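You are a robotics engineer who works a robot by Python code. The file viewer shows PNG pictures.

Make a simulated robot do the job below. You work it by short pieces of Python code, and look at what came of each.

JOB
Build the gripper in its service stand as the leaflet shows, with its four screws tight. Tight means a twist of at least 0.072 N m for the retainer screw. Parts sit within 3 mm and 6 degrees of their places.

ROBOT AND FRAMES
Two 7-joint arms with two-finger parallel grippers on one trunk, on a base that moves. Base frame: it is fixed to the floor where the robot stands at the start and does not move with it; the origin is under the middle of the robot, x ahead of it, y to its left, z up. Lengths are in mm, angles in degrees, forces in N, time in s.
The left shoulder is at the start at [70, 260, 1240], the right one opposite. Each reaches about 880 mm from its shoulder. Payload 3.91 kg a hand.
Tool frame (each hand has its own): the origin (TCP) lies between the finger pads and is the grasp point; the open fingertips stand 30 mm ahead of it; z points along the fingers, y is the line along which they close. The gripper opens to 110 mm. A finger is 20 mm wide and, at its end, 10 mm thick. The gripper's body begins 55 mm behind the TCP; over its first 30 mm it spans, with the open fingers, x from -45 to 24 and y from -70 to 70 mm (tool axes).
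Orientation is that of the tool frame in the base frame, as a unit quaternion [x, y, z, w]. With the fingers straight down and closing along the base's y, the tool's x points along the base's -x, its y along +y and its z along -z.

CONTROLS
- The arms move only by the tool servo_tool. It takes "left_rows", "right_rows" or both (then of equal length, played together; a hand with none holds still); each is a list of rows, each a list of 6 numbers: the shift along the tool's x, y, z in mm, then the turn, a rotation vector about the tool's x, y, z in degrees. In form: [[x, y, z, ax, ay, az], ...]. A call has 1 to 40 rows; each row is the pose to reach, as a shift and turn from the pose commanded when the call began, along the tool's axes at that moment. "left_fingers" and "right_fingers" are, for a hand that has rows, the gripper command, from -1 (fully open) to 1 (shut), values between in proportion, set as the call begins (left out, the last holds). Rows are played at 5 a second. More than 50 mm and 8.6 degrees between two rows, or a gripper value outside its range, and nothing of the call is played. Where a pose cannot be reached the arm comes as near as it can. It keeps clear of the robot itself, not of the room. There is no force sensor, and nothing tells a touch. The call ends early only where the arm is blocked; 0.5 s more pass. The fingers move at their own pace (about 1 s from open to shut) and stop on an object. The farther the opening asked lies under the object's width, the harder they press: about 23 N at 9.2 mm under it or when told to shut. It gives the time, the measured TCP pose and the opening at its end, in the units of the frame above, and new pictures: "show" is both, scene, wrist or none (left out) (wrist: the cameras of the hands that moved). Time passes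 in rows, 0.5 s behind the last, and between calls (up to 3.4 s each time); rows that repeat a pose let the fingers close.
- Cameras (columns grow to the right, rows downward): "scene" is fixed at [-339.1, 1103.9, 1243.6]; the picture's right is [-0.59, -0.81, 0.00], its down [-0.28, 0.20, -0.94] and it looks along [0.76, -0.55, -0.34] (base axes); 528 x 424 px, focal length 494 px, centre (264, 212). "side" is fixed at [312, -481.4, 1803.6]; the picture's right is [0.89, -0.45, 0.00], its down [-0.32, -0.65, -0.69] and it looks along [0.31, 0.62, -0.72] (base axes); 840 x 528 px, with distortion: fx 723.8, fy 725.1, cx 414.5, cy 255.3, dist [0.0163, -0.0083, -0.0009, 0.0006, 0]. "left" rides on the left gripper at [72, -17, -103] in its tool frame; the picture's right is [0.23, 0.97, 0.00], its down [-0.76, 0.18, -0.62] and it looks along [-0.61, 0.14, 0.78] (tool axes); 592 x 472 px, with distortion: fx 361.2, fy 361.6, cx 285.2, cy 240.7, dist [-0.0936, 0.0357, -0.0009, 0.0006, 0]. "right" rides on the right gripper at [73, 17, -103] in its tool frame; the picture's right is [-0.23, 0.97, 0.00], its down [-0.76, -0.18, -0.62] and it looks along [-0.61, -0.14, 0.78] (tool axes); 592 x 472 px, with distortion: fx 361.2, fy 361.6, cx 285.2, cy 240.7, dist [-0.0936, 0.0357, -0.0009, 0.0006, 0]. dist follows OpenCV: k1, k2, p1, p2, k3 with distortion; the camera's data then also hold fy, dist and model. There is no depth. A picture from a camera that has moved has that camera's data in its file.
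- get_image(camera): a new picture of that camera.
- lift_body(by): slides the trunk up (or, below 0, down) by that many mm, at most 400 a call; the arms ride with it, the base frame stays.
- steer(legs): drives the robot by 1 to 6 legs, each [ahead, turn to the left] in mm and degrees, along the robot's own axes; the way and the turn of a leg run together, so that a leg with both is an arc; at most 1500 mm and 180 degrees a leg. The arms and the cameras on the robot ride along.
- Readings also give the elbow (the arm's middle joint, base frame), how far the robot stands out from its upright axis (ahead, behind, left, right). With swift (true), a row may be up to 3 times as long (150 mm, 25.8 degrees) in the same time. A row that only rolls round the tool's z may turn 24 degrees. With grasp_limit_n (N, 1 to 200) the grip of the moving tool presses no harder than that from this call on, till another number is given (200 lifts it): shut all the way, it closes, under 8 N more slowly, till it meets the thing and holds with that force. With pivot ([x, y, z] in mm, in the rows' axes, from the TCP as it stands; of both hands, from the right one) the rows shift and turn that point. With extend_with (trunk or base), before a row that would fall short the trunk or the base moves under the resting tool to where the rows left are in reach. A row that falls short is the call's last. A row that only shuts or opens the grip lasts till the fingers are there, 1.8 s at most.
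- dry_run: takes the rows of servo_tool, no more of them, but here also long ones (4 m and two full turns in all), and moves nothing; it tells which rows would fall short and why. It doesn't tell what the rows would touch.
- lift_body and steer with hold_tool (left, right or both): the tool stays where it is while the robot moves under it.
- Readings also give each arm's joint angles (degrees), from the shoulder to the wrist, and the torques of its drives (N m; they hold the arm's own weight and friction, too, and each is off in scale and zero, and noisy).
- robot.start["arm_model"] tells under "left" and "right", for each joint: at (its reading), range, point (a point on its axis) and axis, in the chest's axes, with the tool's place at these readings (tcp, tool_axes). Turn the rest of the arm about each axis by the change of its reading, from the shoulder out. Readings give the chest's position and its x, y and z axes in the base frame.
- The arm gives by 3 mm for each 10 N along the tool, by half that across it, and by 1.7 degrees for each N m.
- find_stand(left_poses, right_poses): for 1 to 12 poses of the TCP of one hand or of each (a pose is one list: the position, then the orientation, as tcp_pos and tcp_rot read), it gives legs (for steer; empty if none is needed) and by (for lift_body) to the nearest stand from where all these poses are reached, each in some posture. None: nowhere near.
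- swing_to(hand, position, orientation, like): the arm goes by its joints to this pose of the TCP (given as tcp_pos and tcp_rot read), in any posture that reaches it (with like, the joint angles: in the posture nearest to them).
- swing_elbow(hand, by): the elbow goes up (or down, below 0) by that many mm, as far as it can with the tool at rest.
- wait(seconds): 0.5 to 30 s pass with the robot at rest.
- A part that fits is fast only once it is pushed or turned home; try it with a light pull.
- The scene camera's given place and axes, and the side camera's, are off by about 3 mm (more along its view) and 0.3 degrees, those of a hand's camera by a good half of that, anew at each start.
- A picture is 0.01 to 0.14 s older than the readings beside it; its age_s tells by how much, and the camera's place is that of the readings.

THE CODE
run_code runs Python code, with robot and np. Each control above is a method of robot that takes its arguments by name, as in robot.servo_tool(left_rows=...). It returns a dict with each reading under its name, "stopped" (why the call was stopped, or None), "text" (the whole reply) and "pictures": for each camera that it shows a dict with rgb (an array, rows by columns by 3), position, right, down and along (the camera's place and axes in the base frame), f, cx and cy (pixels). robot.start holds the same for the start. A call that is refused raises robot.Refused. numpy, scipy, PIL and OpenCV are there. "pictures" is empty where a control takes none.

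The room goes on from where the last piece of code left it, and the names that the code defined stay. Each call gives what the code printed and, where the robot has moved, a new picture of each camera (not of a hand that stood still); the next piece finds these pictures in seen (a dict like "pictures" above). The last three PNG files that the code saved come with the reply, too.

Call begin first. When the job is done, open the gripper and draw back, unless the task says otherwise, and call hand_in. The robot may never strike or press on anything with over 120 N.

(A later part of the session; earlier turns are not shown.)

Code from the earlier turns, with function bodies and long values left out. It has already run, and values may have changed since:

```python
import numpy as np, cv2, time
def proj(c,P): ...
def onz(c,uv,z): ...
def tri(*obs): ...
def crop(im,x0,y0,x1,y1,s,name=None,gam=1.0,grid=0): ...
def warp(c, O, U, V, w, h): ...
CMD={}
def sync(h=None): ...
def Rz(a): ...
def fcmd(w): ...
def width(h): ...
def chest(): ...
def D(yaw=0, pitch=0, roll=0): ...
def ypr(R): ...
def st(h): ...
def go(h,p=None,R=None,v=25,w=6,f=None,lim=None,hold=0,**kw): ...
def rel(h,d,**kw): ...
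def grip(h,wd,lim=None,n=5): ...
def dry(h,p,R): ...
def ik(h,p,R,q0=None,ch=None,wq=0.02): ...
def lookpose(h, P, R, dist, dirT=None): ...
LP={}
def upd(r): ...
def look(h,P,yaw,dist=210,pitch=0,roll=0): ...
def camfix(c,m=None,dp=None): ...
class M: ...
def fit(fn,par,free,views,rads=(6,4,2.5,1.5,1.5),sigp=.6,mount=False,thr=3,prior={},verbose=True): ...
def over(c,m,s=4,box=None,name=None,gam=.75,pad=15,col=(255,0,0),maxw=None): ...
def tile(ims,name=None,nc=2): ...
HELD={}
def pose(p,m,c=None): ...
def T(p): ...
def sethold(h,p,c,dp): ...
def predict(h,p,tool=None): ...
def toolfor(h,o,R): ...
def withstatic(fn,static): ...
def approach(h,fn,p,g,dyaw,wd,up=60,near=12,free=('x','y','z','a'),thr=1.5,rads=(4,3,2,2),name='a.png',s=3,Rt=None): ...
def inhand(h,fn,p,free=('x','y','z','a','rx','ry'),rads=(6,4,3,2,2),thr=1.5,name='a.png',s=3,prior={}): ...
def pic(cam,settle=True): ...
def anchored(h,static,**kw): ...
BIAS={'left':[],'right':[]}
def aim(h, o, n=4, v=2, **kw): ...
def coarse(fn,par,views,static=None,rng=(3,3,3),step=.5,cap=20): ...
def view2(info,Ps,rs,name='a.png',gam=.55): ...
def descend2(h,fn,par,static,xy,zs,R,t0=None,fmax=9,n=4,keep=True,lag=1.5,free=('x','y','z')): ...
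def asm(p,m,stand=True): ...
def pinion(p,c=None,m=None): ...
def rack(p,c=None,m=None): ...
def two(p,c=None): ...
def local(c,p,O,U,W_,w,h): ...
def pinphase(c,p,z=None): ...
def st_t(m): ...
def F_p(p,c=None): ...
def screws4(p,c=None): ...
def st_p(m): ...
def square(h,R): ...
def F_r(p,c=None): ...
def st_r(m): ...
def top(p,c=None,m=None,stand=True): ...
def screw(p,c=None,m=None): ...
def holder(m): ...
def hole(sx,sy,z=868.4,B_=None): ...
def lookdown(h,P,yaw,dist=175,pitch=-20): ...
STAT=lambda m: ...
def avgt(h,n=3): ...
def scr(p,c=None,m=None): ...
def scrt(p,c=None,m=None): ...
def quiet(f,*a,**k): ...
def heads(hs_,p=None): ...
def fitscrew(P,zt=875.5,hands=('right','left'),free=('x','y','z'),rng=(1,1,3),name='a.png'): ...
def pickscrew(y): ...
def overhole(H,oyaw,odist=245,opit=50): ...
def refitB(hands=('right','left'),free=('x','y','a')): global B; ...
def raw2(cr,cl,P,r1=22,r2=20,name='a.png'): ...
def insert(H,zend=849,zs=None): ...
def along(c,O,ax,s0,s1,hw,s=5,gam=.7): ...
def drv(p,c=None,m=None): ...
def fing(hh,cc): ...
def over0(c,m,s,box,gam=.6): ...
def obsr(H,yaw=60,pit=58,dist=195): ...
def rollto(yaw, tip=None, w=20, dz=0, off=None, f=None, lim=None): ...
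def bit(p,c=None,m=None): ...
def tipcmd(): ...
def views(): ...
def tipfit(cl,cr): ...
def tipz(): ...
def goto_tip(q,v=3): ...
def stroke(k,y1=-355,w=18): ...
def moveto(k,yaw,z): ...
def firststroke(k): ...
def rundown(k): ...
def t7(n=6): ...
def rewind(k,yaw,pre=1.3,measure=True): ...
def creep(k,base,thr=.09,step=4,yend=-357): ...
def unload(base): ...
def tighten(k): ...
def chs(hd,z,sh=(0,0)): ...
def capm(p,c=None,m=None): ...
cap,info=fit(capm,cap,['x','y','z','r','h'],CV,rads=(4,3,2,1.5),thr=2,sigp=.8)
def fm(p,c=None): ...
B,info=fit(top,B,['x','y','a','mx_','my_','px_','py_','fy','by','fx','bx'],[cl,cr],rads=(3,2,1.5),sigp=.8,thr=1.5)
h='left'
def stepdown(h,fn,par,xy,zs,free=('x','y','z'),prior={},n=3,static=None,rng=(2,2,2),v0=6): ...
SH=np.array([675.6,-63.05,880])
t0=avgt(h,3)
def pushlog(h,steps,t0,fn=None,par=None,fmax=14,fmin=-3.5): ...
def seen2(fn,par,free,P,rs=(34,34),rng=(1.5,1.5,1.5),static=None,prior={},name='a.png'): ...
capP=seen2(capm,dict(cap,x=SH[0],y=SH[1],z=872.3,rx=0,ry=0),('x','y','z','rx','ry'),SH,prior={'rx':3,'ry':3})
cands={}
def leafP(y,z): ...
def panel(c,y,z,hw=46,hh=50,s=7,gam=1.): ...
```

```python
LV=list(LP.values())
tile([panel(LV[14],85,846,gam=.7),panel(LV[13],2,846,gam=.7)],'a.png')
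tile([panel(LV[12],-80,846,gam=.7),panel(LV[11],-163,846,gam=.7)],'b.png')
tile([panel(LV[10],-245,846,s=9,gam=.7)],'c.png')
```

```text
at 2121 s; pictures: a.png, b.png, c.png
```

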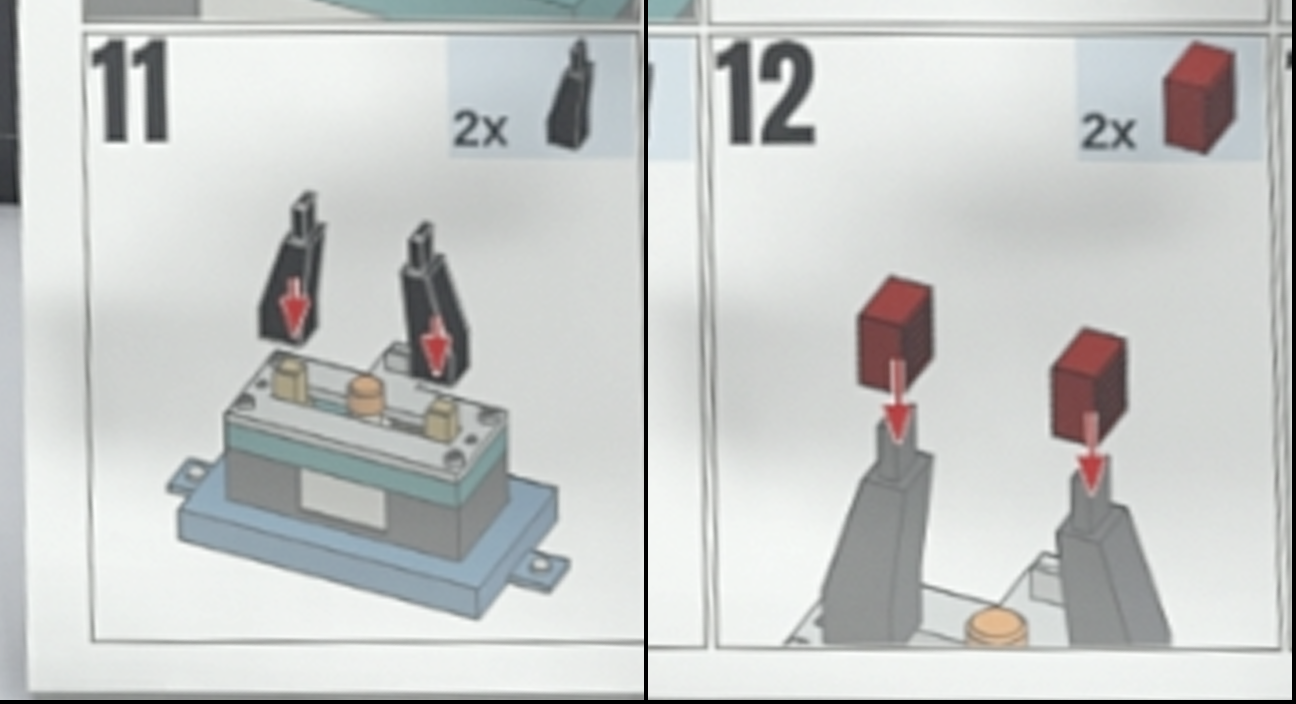

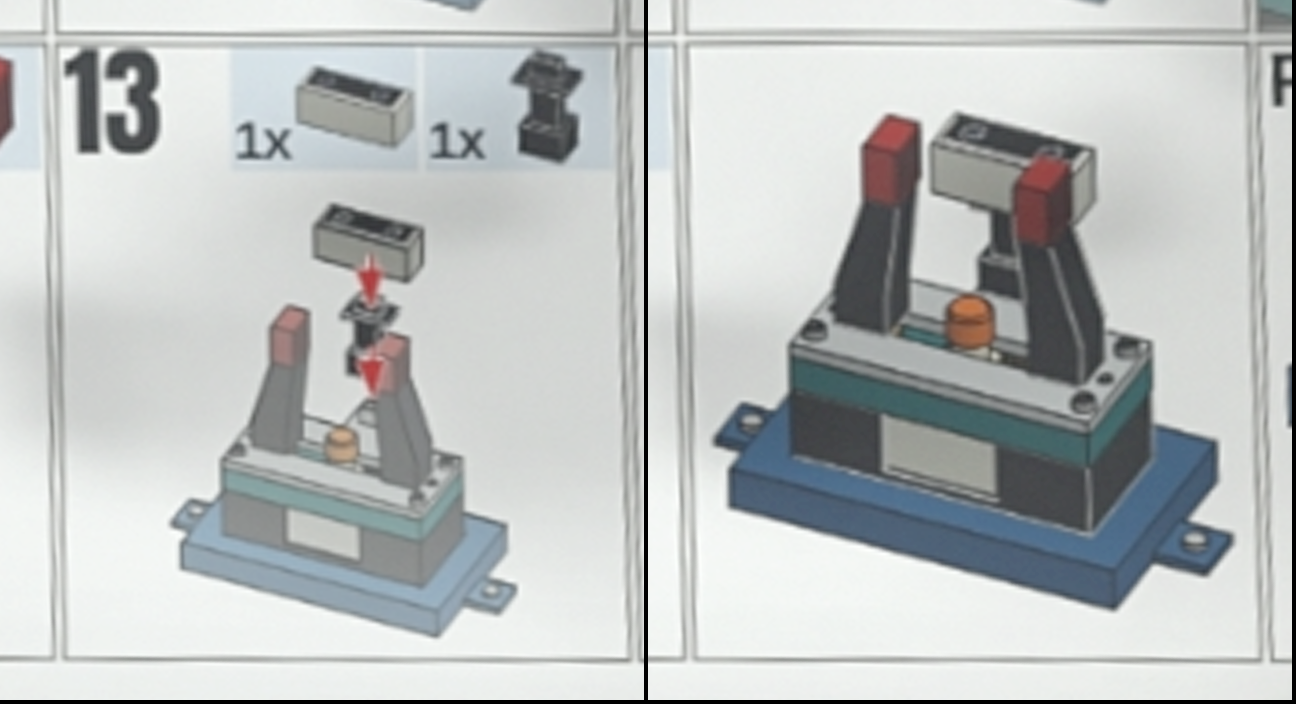

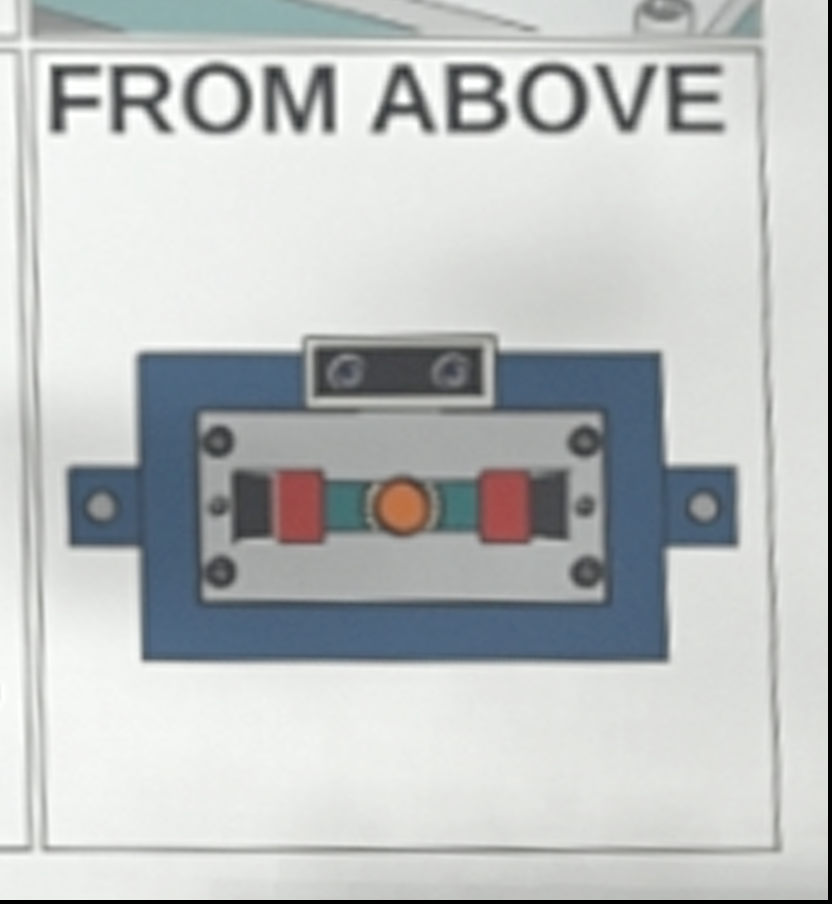

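```python
go('right',[520,-200,975],D(45,45),w=6)
go('left',[680,20,975],D(-150),f=fcmd(90),w=8); go('left',[730,250,950],D(-90),w=8); st('left')
def tryl(h,P,yaw,dist,pit):
    R=D(yaw,pit); p=lookpose(h,np.array(P,float),R,dist); q,e=ik(h,p,R); print(yaw,pit,p.round(0),'tips',(p+R@[0,0,30]).round(0),q.round(0),round(e,1),dry(h,p,R)[:90]); return p,R
for a in[([857,318,840],-60,230,25),([857,318,840],-20,230,35),([857,318,840],-110,230,25),([960,170,840],-50,270,35),([960,170,840],-70,270,30),([960,170,840],-30,280,40)]: tryl('left',*a)
```

```text
left p [732.3 251.3 949.3] ypr [-89.8   0.1   0.3] w 89.4 | err [ 2.3  1.3 -0.7] [-0.1 -0.3  0.2] q [ 110.   63. -120.  124.  -76.    1.   90.] stop None
-60 25 [825. 361. 939.] tips [831. 350. 912.] [ 111.   91. -119.  107.  -58.    3.   78.] 0.0 every row is in reach
-20 35 [790. 336. 929.] tips [806. 330. 904.] [ 107.   93. -124.  129.  -49.  -35.  126.] 0.0 every row is in reach
-110 25 [869. 370. 939.] tips [865. 358. 912.] [ 112.   71. -133.   75.  -63.   36.   18.] 0.0 every row is in reach
-50 35 [887. 242. 951.] tips [898. 228. 927.] [ 102.   76. -117.  105.  -40.   -7.   98.] 0.0 every row is in reach
-70 30 [919. 253. 960.] tips [924. 239. 934.] [ 103.   70. -116.   87.  -47.   15.   74.] 0.0 every row is in reach
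-30 40 [851. 220. 947.] tips [867. 211. 924.] [  99.   74. -117.  120.  -41.  -33.  124.] 0.0 every row is in reach
at 2127 s; pictures: scene, right, left, side
```

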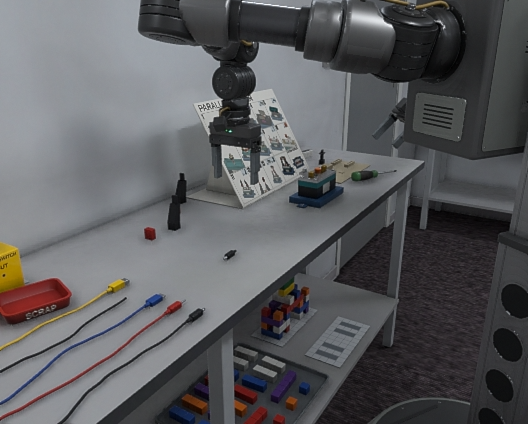

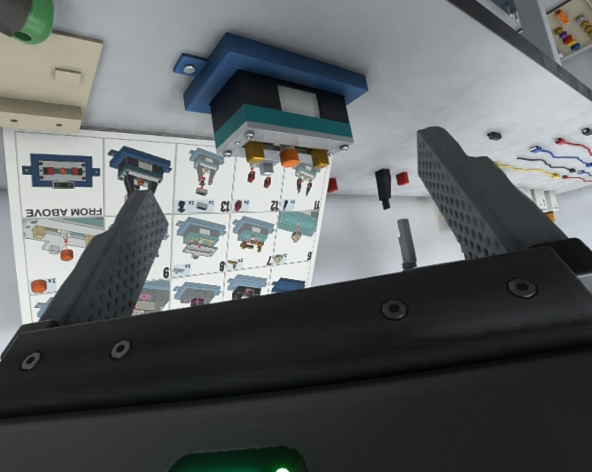

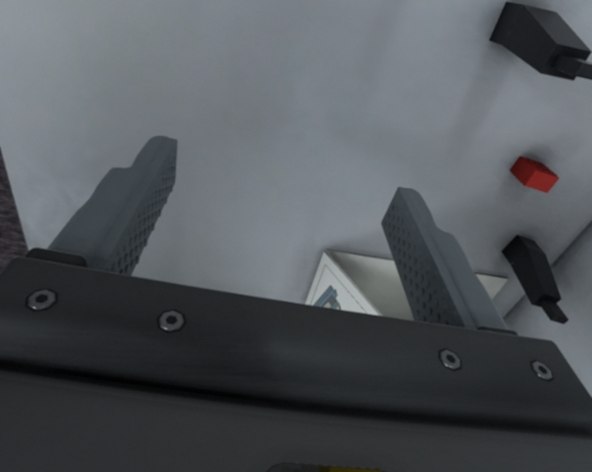

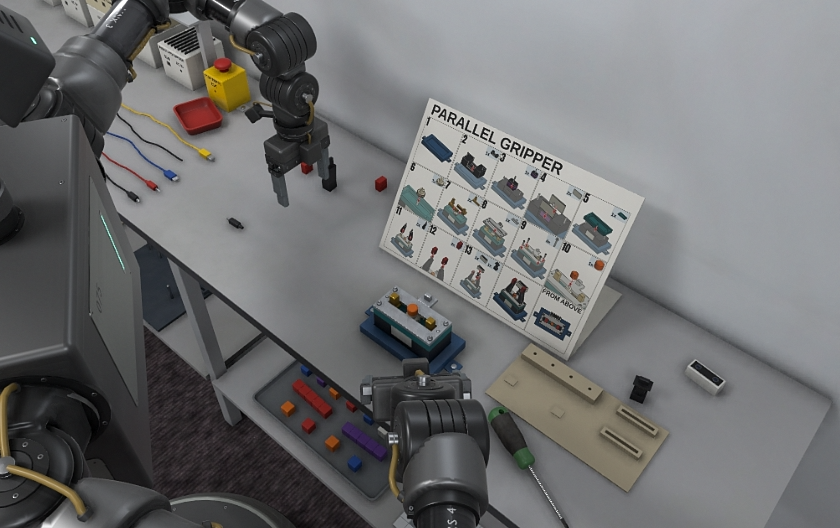

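```python
go('right',[500,-230,980],v=15)
r=upd(robot.steer(legs=[[0,9]])); sync(); cp,cR=chest(); print(r['stopped'],cp,np.degrees(np.arctan2(cR[1,0],cR[0,0])))
JV=[look('left',[857,318,835],-20,235,35)]; st('left')
JV.append(look('left',[857,318,835],-65,235,22)); st('left')
JV.append(look('left',[857,318,835],-115,235,22)); st('left')
JV.append(look('left',[960,170,835],-62,275,33)); st('left')
tile([(255*(c['rgb'][:340]/255.)**.7).astype(np.uint8) for c in JV],'a.png')
```

```text
None [ 171.44708377  112.34334634 1222.5       ] -23.104773021489276
left p [783.1 336.2 927.2] ypr [-20.1  34.8  -0.1] w 89.4 | err [-2.6 -0.6  0.7] [-0.   0.2 -0.2] q [  92.   77. -113.  124.  -45.  -35.  127.] stop None
left p [829.1 362.1 941. ] ypr [-64.5  22.2  -0.2] w 89.4 | err [-0.2  0.7  0.3] [-0.3  0.1  0.4] q [  97.   73. -109.   98.  -56.    7.   75.] stop None
left p [873.6 368.2 941. ] ypr [-114.8   22.2   -0.2] w 89.4 | err [1.2 1.1 0.3] [-0.1  0.2  0.1] q [ 102.   54. -126.   64.  -64.   40.   12.] stop None
left p [901.1 255.1 953.4] ypr [-62.   33.   -0.4] w 89.4 | err [-1.5  0.1  0.4] [-0.1  0.3 -0.2] q [  89.   61. -100.   88.  -47.    7.   80.] stop None
at 2141 s; pictures: scene, right, left, side, a.png
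```

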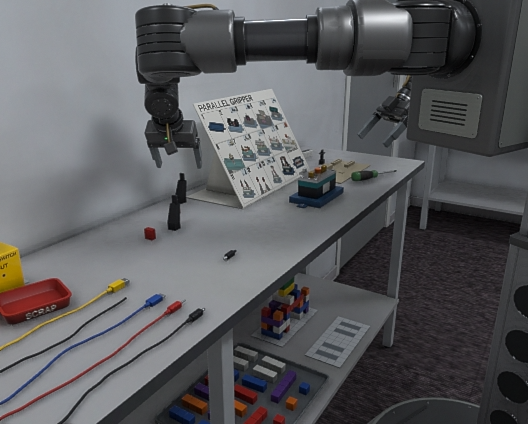

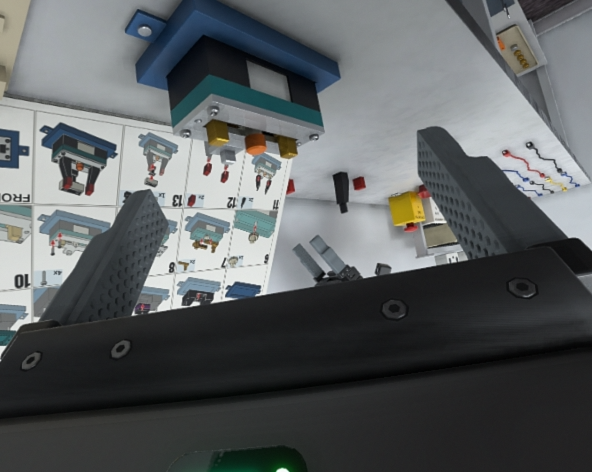

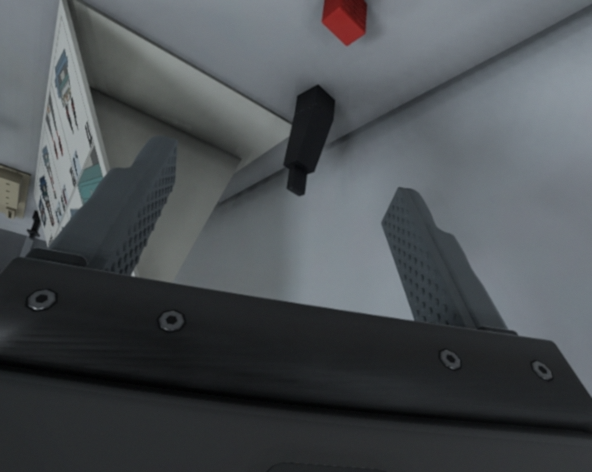

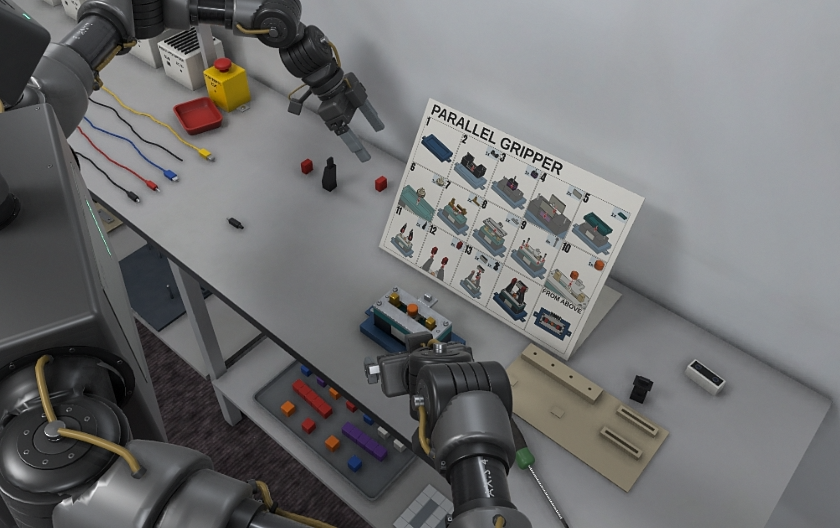

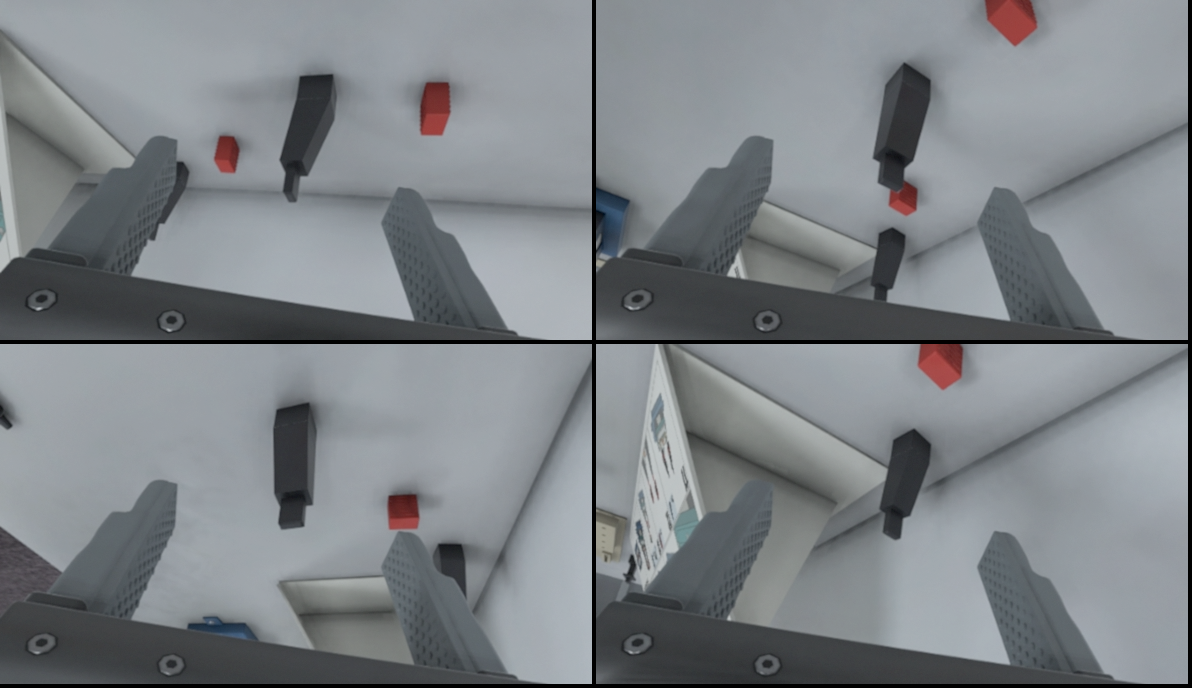

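```python
JC=[camfix(c) for c in JV]
bxs=[(265,60,355,210),(260,55,350,205),(250,50,340,200),(265,70,355,220)]
def cz(c,b,s=6):
    im=crop(c,*b,s,gam=1).astype(float); im=(255*np.clip(im/150,0,1)**.55).astype(np.uint8); im=np.ascontiguousarray(im)
    x0,y0,x1,y1=b
    for x in range((x0//10+1)*10,x1,10):
        X=int((x-x0+.5)*s); cv2.line(im,(X,0),(X,8),(255,0,0),1); cv2.putText(im,str(x),(X-12,20),0,.4,(255,0,0),1)
    for y in range((y0//10+1)*10,y1,10):
        Y=int((y-y0+.5)*s); cv2.line(im,(0,Y),(8,Y),(255,0,0),1); cv2.putText(im,str(y),(10,Y+4),0,.4,(255,0,0),1)
    return im
tile([cz(c,b,5) for c,b in zip(JV[:3],bxs)],'a.png',nc=3)
```

```text
at 2141 s; pictures: a.png
```

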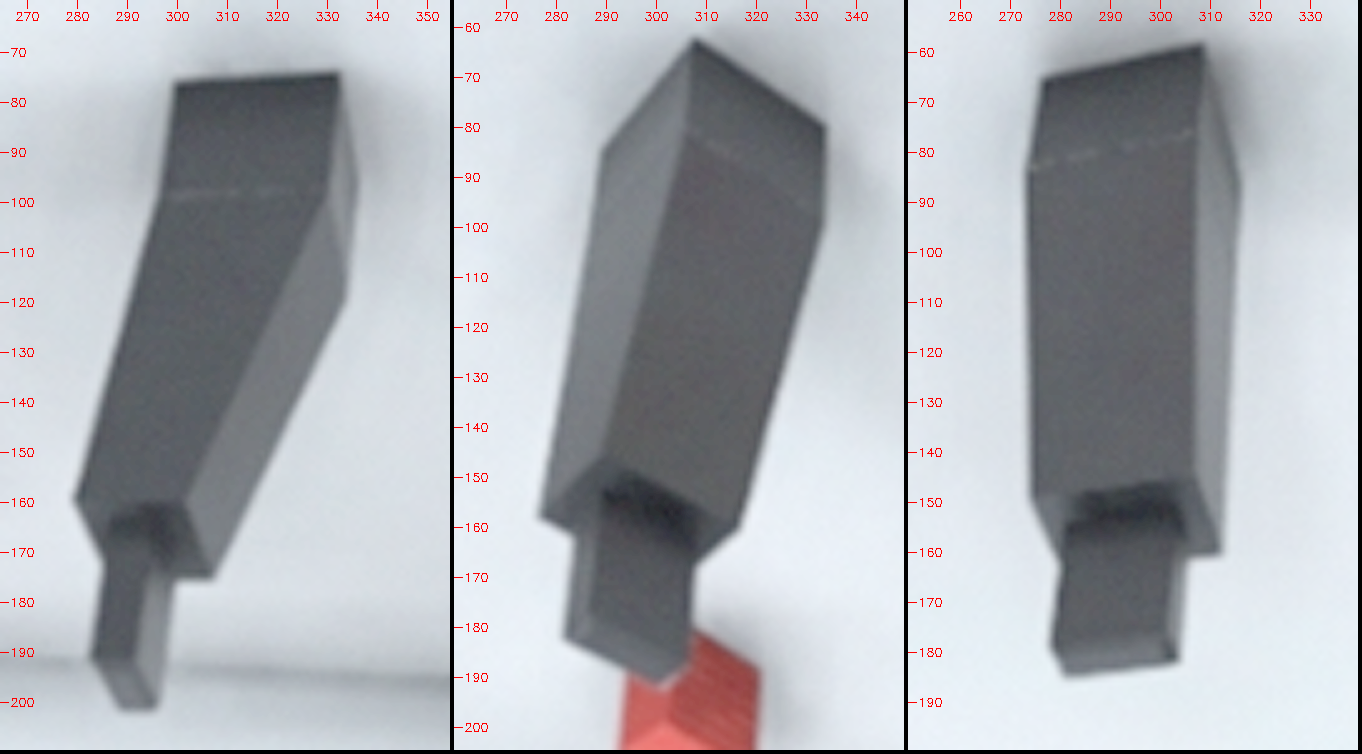

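```python
pts={'b-+':[(0,332.5,74),(1,308,62),(2,276,65)],'b++':[(1,334,80),(2,308.5,58.5)],'b--':[(0,299.5,76),(1,289,84.5)],'k-+':[(0,330,97),(1,305.5,81),(2,273.5,83)],
't-+':[(0,301,160),(1,289,146),(2,274,149)],'t++':[(0,307.5,175),(1,317,160),(2,307,145)],'t--':[(0,279.5,160),(1,276.5,158)],
'n-+':[(0,292.5,191),(1,286.5,178),(2,278,179)],'n++':[(0,296,201.5),(1,307,187),(2,300.5,177)],'n--':[(0,283,191),(1,281.5,182),(2,281,185)],'n+-':[(0,288.5,201.5),(1,301,192),(2,304,182)]}
for k,v in pts.items():
    P,e=tri(*[(JC[i],(a,b)) for i,a,b in v]); print(k,P.round(1),np.round(e,1))
```

```text
b-+ [848.  339.1 799. ] [0.8 0.8 0.7]
b++ [869.  341.2 800.1] [0.2 0.2]
b-- [850.3 317.3 797.9] [0.6 0.6]
k-+ [848.1 338.8 817.1] [0.3 0.8 0.6]
t-+ [850.  326.1 860.7] [0.8 0.7 1. ]
t++ [869.3 327.5 860.4] [0.5 1.  0.8]
t-- [851.5 312.6 860.2] [0.4 0.4]
n-+ [853.3 322.6 879.7] [0.5 0.8 0.3]
n++ [866.3 323.5 880. ] [1.  1.5 0.8]
n-- [853.7 317.1 879.6] [0.4 0.6 0.4]
n+- [867.1 318.3 879.9] [0.4 0.3 0.4]
at 2141 s; pictures: none, as the robot has not moved
```

```python
def jawm(p,c=None,m=None):
    m=m or M(); pose(p,m); a,b,k,zt,ta,tb,o,na,nb,zn=[p[n] for n in('hx','hy','zk','zt','ta','tb','o','na','nb','zn')]
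    m.box(-a,a,-b,b,0,k,n=10)
    lo=[[sx*a,sy*b,k] for sx in(1,-1) for sy in(1,-1)]; hi=[[sx*ta,o+sy*tb,zt] for sx in(1,-1) for sy in(1,-1)]
    m.hull(lo+hi)
    for u,v in zip(lo,hi): m.line(u,v,16)
    m.rect(-ta,ta,o-tb,o+tb,zt,8)
    if not p.get('notenon'): m.box(-na,na,o-nb,o+nb,zt,zn,n=8,bottom=False)
    return m
J1=dict(x=859.6,y=329.3,z=799.3,a=5.5,hx=10.5,hy=10.6,zk=18,zt=61.3,ta=10,tb=6.9,o=-9,na=6.6,nb=2.8,zn=80.6)
J1,info=fit(jawm,J1,['x','y','z','a','hx','hy','zk','zt','ta','tb','o','na','nb','zn'],JV[:3],rads=(3,2,1.5),thr=1.5)
ims=[over(c,jawm(J1),3.5,gam=.45,pad=6) for c in info['cams']]
o2=onz(JC[3],(318,85),799.3); print(o2)
best_=None
for a in(-10,0,10,20):
    j=dict(J1,a=a); cpos=o2-Rz(a)@[-10.5,10.6,0]; j.update(x=cpos[0],y=cpos[1])
    j,i2=fit(jawm,j,['x','y','a'],[JV[3],JV[1],JV[0]],rads=(4,3,2,1.5),thr=1.5)
J2=j; ims+=[over(c,jawm(J2),4,gam=.45,pad=6) for c in i2['cams'][:2]]
tile(ims,'a.png',nc=5)
tile([cz(JV[0],(405,70,465,145),6),cz(JV[0],(200,125,255,185),6),cz(JV[2],(375,140,435,195),6),cz(JV[3],(310,0,380,55),6),cz(JV[1],(375,0,455,55),6),cz(JV[1],(280,170,335,225),6)],'b.png',nc=3)
```

```text
x=859.39(0.45) y=329.04(0.49) z=798.70(0.75) a=4.11(0.29) hx=10.77(0.10) hy=10.80(0.12) zk=19.33(0.34) zt=61.93(0.34) ta=9.79(0.10) tb=6.75(0.12) o=-8.92(0.17) na=6.71(0.12) nb=2.75(0.11) zn=80.97(0.37) | n 471 med 0.13
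[965.03573838 182.66031966 799.3       ]
x=974.10(0.51) y=170.50(0.50) a=-7.13(0.77) | n 314 med 0.16
x=974.10(0.51) y=170.50(0.50) a=-7.13(0.77) | n 314 med 0.16
x=974.09(0.51) y=170.50(0.50) a=-7.09(0.77) | n 314 med 0.16
x=980.95(0.70) y=174.13(0.68) a=28.88(1.80) | n 118 med 0.68
at 2141 s; pictures: a.png, b.png
```

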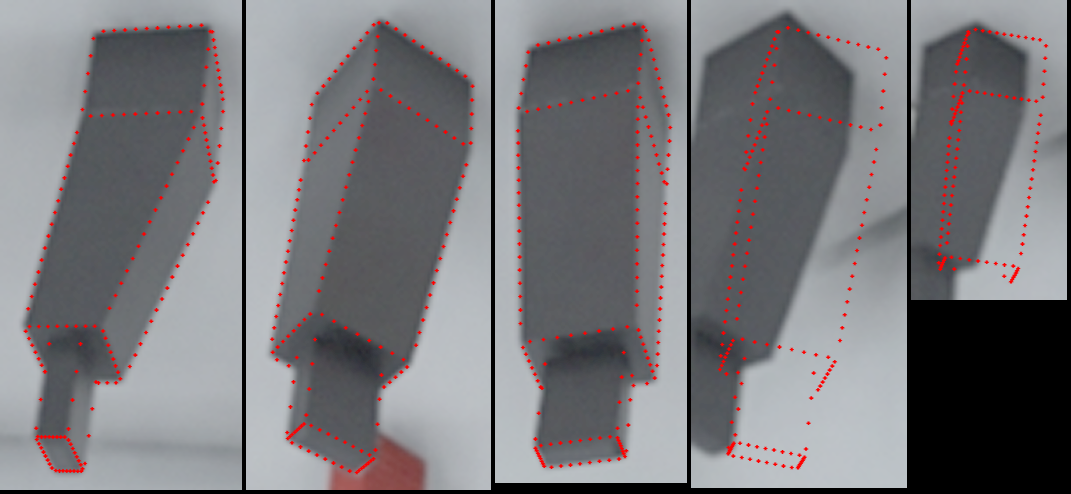

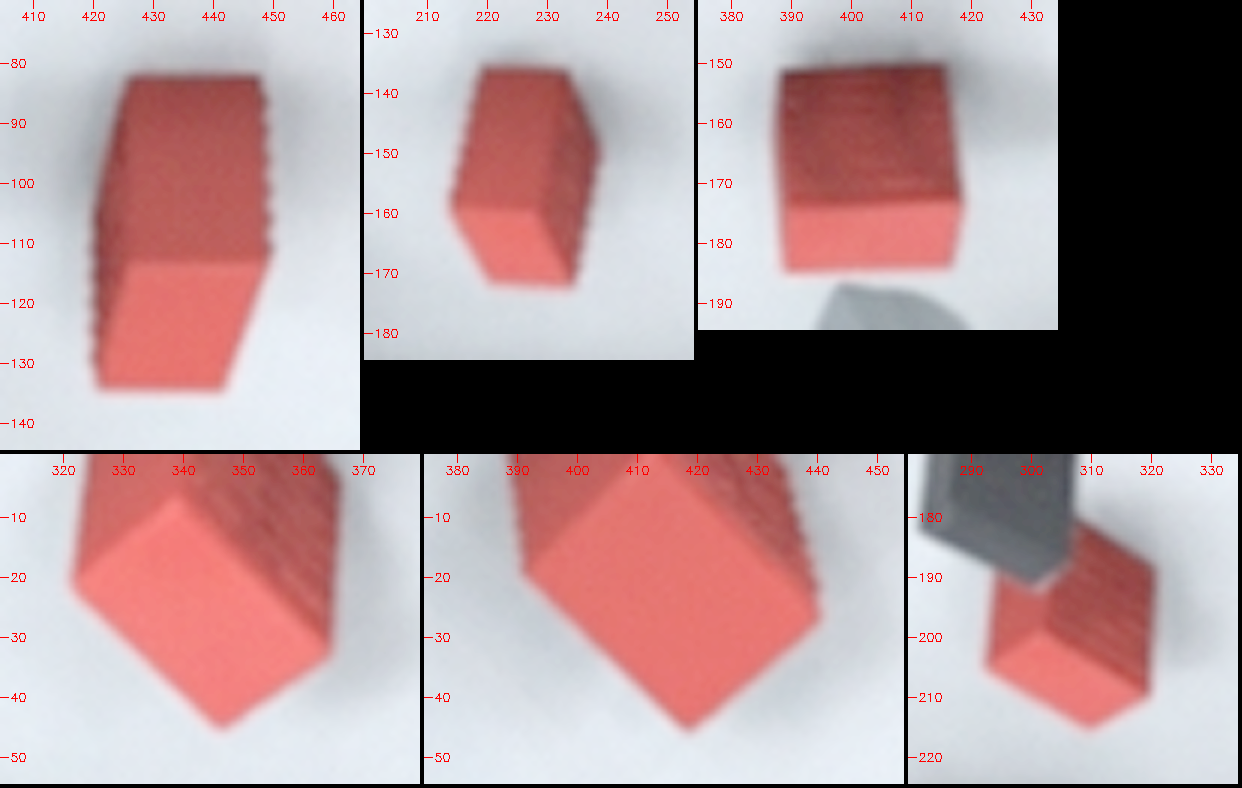

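```python
J2=dict(J1,x=974.1,y=170.5,a=-7.1)
print('wall',[onz(JC[3],u,799).round(0) for u in[(335,141),(450,83),(585,10)]],[onz(JC[0],u,799).round(0) for u in[(250,191),(380,197),(580,207)]])
print('foot',[onz(JC[3],u,801).round(0) for u in[(75,2),(288,121)]],onz(JC[2],(281,237),801).round(0))
h='left'
go(h,[850,330,960],D(-130),w=8,f=fcmd(40)); go(h,[855,325,950],D(-200),w=8)
p2,d=approach(h,jawm,J1,[0,-7,65],-270,40,up=70,near=50,free=('x','y','a'),rads=(5,3,2,1.5),s=5)
```

```text
wall [array([1025.,  143.,  799.]), array([1027.,  254.,  799.]), array([1025.,  334.,  799.])] [array([1027.,  237.,  799.]), array([1025.,  382.,  799.]), array([1019.,  576.,  799.])]
foot [array([803., 125., 801.]), array([976., 134., 801.])] [802. 130. 801.]
left p [860.9 322.5 913.5] ypr [94.2  0.   0.4] w 39.7 | err [ 1.   0.4 -0.2] [-0.   0.4  0.1] q [ 102.   48. -125.   81.  -65.   12. -119.] stop None
x=858.60(0.61) y=328.16(0.64) a=3.99(0.48) | n 164 med 0.26
to go [ -0.83  -1.29 -48.84]
at 2150 s; pictures: scene, left, side, a.png
```

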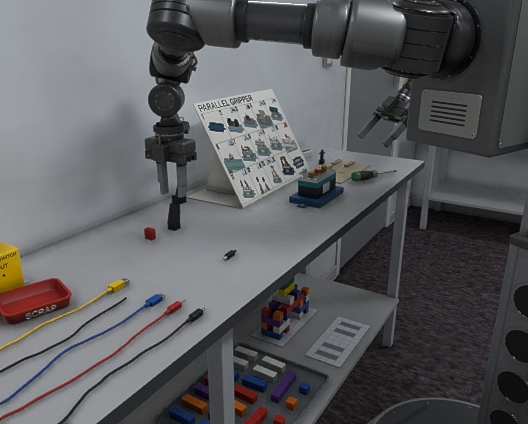

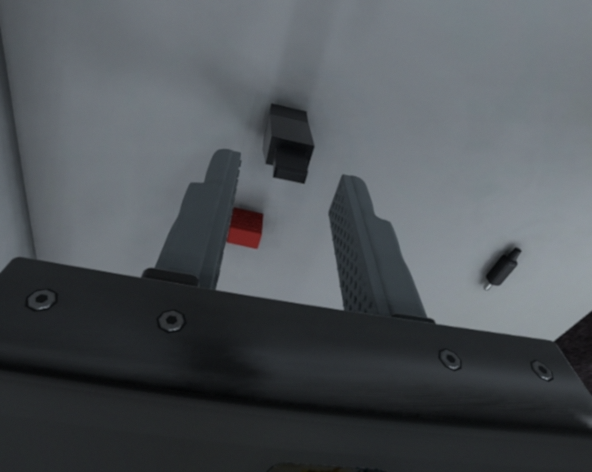

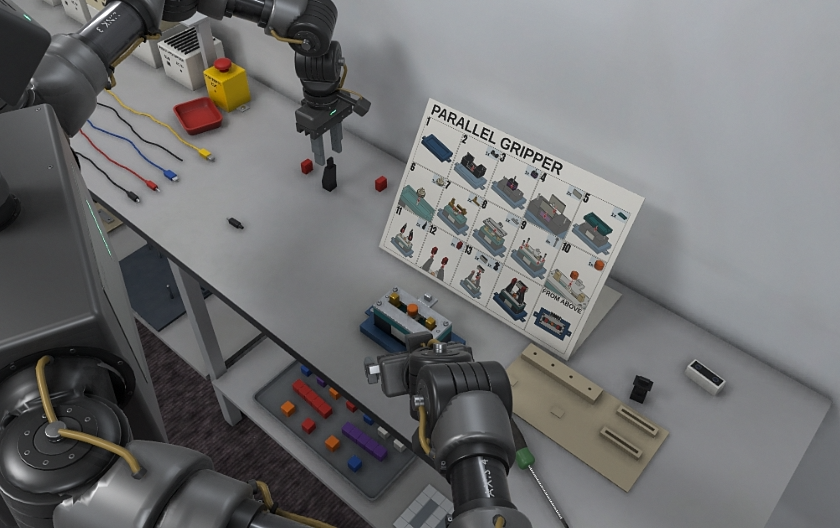

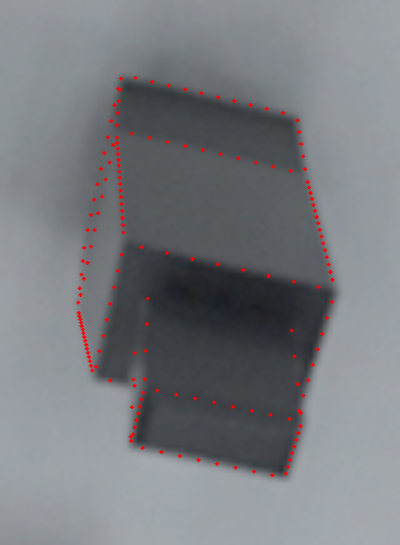

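```python
rel(h,d*[1,1,.7],v=8); c=pic(h); p3,info=fit(jawm,p2,['x','y','a'],[c],rads=(4,3,2,1.5),thr=1.5,sigp=.01)
o,R=T(p3); d=o+R@[0,-7,65]-c['tool'][0]; print(d); rel(h,d,v=4)
c=pic(h); p3,info=fit(jawm,p3,['x','y','a'],[c],rads=(4,3,2,1.5),thr=1.5,sigp=.01); o,R=T(p3); print(o+R@[0,-7,65]-c['tool'][0])
grip(h,25,n=3); grip(h,0,n=5); print(width(h)); sethold(h,p3,c,np.zeros(3))
rel(h,[0,0,8],v=3); rel(h,[0,0,60],v=15)
p4=inhand(h,jawm,predict(h,p3,pic(h)['tool']),free=('x','y','z','a','rx','ry'),s=6,prior={'z':.7,'rx':1,'ry':1}); print(HELD[h][1].round(3),width(h))
```

```text
x=859.32(0.08) y=328.83(0.08) a=3.90(0.39) | n 166 med 0.23
[  0.71833882   0.50689925 -14.23197324]
x=860.03(0.07) y=329.38(0.09) a=3.72(0.36) | n 164 med 0.39
[ 0.21288072  0.31906148 -0.6825997 ]
19.9
held [-7.33 -0.61 65.68]
x=858.72(0.24) y=330.30(0.24) z=867.86(0.54) a=4.20(0.91) rx=-0.05(0.20) ry=-0.05(0.16) | n 83 med 0.28
held [-7.26  0.   64.94]
[[-0.    -1.     0.001]
 [-1.     0.     0.005]
 [-0.005 -0.001 -1.   ]] 19.9
at 2161 s; pictures: scene, left, side, a.png
```

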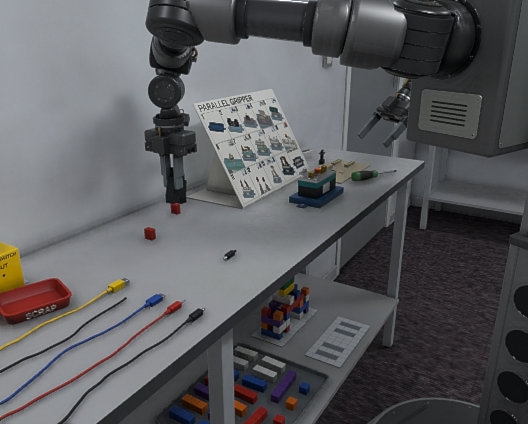

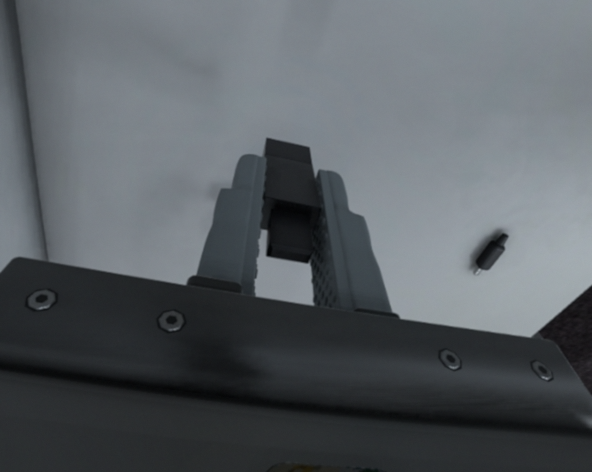

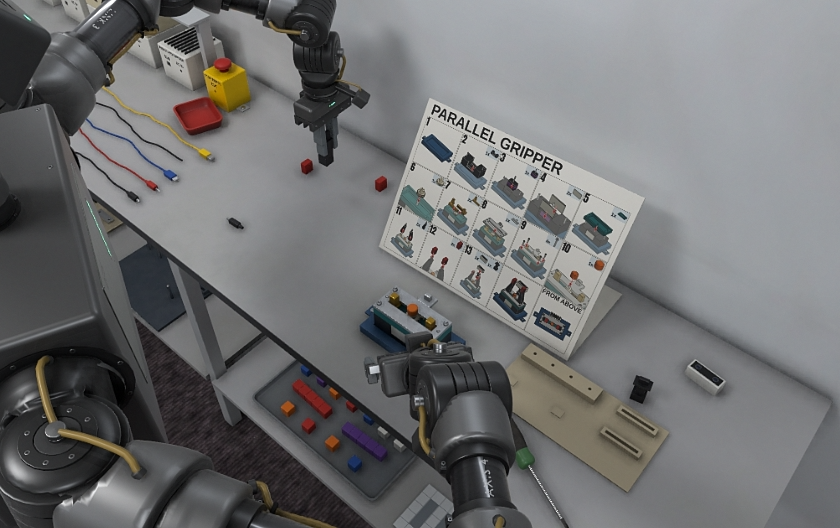

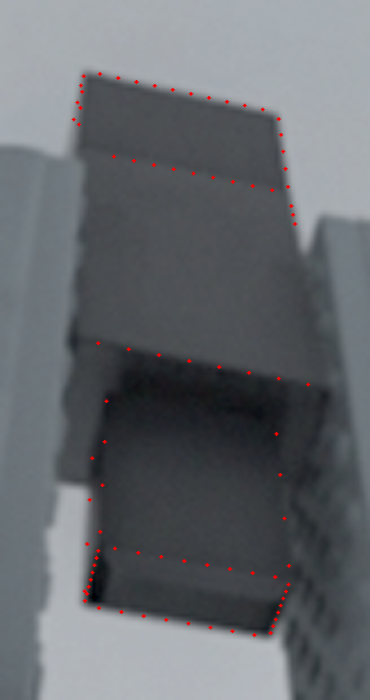

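```python
PLACED=[]
def STAT(m):
    top(dict(B,nohub=1),None,m); capm(capP,None,m)
    for fn,p in PLACED: fn(p,None,m)
def postP(side,z=883): 
    return np.array([B['x'],B['y'],0])+Rz(B['a'])@([B['fx'],B['fy'],z] if side>0 else [B['bx'],B['by'],z])
go(h,[780,290,990],D(-190),w=8); go(h,[700,100,990],D(-120),w=8)
Pp=postP(-1); tp,tR=toolfor(h,np.r_[Pp[:2],915],Rz(180+B['a'])); print(ypr(tR)); go(h,tp,tR,w=8); st(h)
obsr(Pp-[0,0,8],38,55,215)
def refit(free,name='b.png',P=None,rs=(40,40)):
    global B
    cs=[anchored(k,STAT) for k in('left','right')]
    def f(p,c=None):
        m=top(dict(p,nohub=1),None); capm(capP,None,m)
        for fn,q in PLACED: fn(q,None,m)
        return m
    B,info=fit(f,B,list(free),cs,rads=(3,2,1.5),sigp=.8,thr=1.5); info['m']=f(B); view2(info,[P,P],rs,name=name); return cs
cs=refit(['x','y','a','bx','by','fx','fy'],P=Pp); Pp=postP(-1); print(Pp)
```

```text
[-89.7262593   -0.03094564   0.27587983]
left p [674.7 -95.4 980.5] ypr [-89.8  -0.1   0.1] w 19.9 | err [-0.1  0.2  0.6] [ 0.   0.2 -0.1] q [ 104.   -3. -113.   79.  -69.   18.  106.] stop None
tips [array([592., -86., 924.]), array([ 666., -181.,  924.])] cam [ 499. -213.  940.]
right p [ 609.2 -147.2  940.7] ypr [38.1 55.  -0.2] w 110.0 | err [-0.1  1.3 -0.2] [-0.1 -0.1 -0.1] q [ 69.  42. -93. 119. -22. -24.  79.] stop None
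x=675.13(0.12) y=-63.24(0.13) a=0.25(0.11) bx=-0.21(0.21) by=-39.68(0.21) fx=0.97(0.65) fy=40.80(0.71) | n 663 med 0.27
[ 675.09431297 -102.92233062  883.        ]
at 2172 s; pictures: scene, right, left, side, b.png
```

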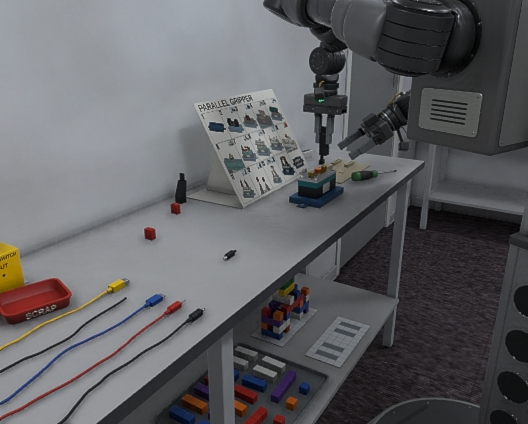

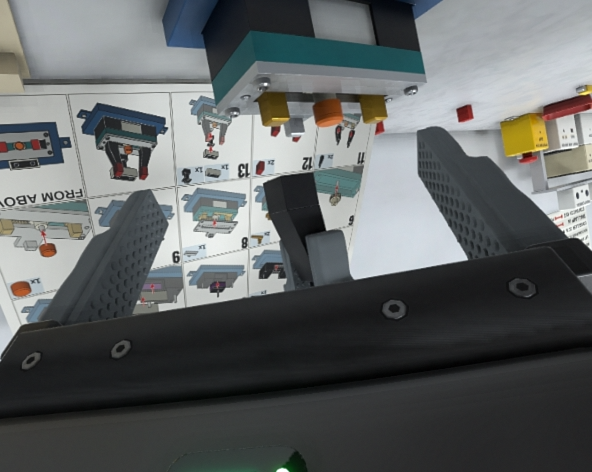

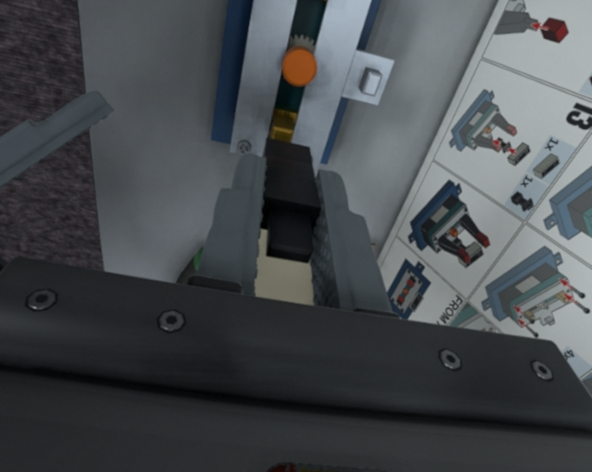

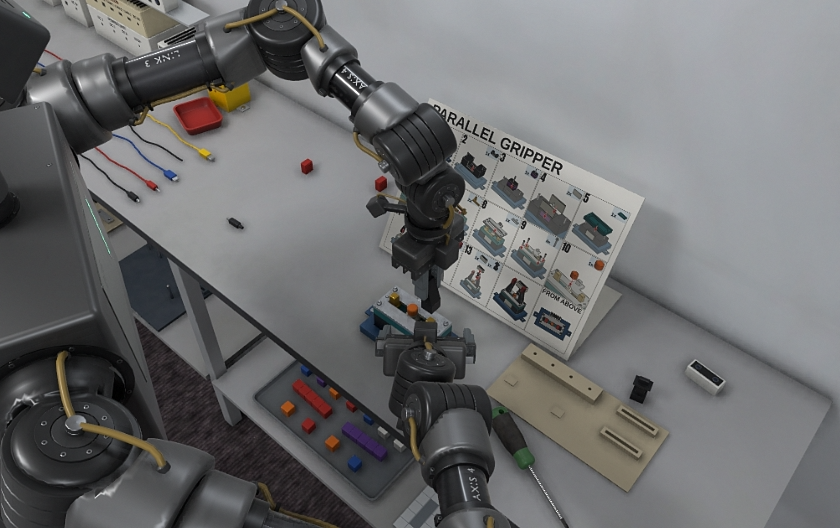

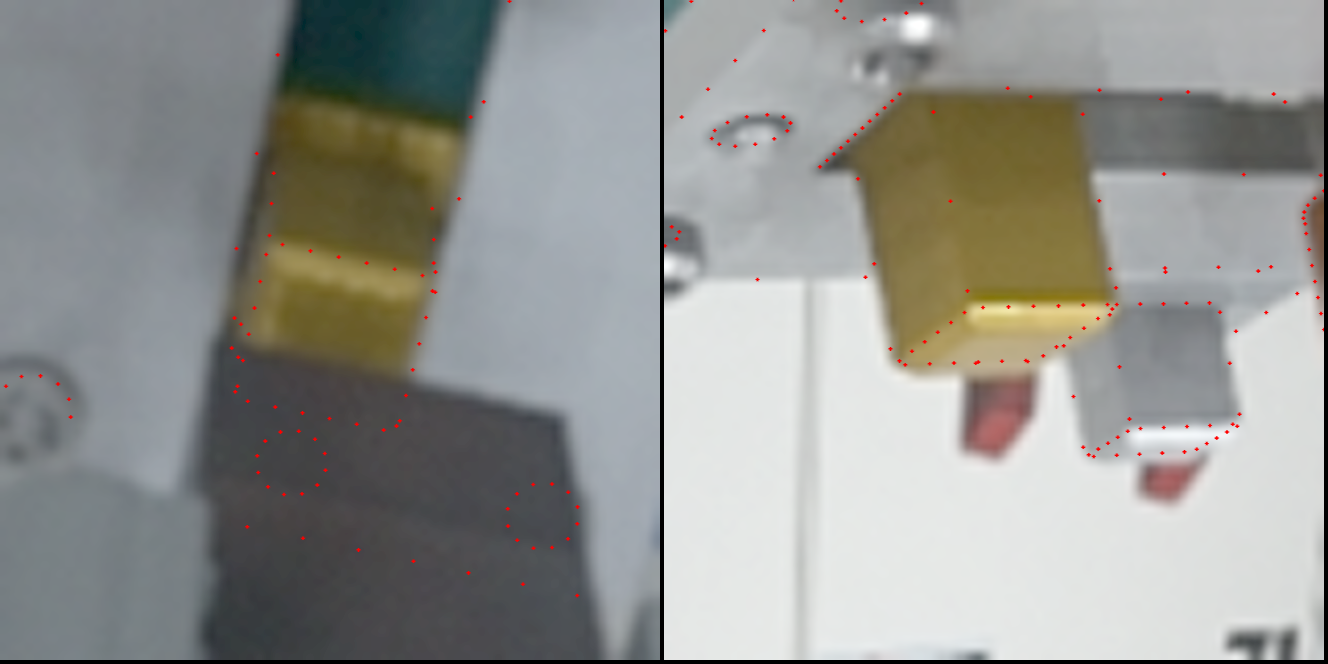

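```python
B.update(fx=.46,fy=39.9)
BIAS[h]=[cs[0]['tool'][0]-CMD[h][0]]
p,info=stepdown(h,jawm,J1,Pp,[897,892,889,886.5],free=('x','y','z','a','rx','ry'),prior={'rx':1,'ry':1,'a':1.5})
view2(info,[T(p)[0]+[0,0,3]]*2,(44,44))
```

```text
err [ 0.37 -0.95 -0.56] a -179.72 tilt 0.25 0.01 held [-7.1   0.07 64.2 ] bias [ 1.48 -0.14 -1.14]
   err [-0.27 -1.15  0.3 ] a -179.69 tilt 0.23 0.09 held [-7.08  0.15 64.39] bias [ 0.98 -0.7  -0.01]
   err [-0.59 -0.64  0.66] a -179.48 tilt 0.29 0.12 held [-7.07  0.17 64.35] bias [ 0.62 -0.52  0.38]
   err [-0.39  0.93  0.85] a -179.67 tilt 0.15 0.06 held [-7.13  0.19 64.25] bias [0.83 0.33 0.55]
at 2180 s; pictures: scene, left, side, a.png
```

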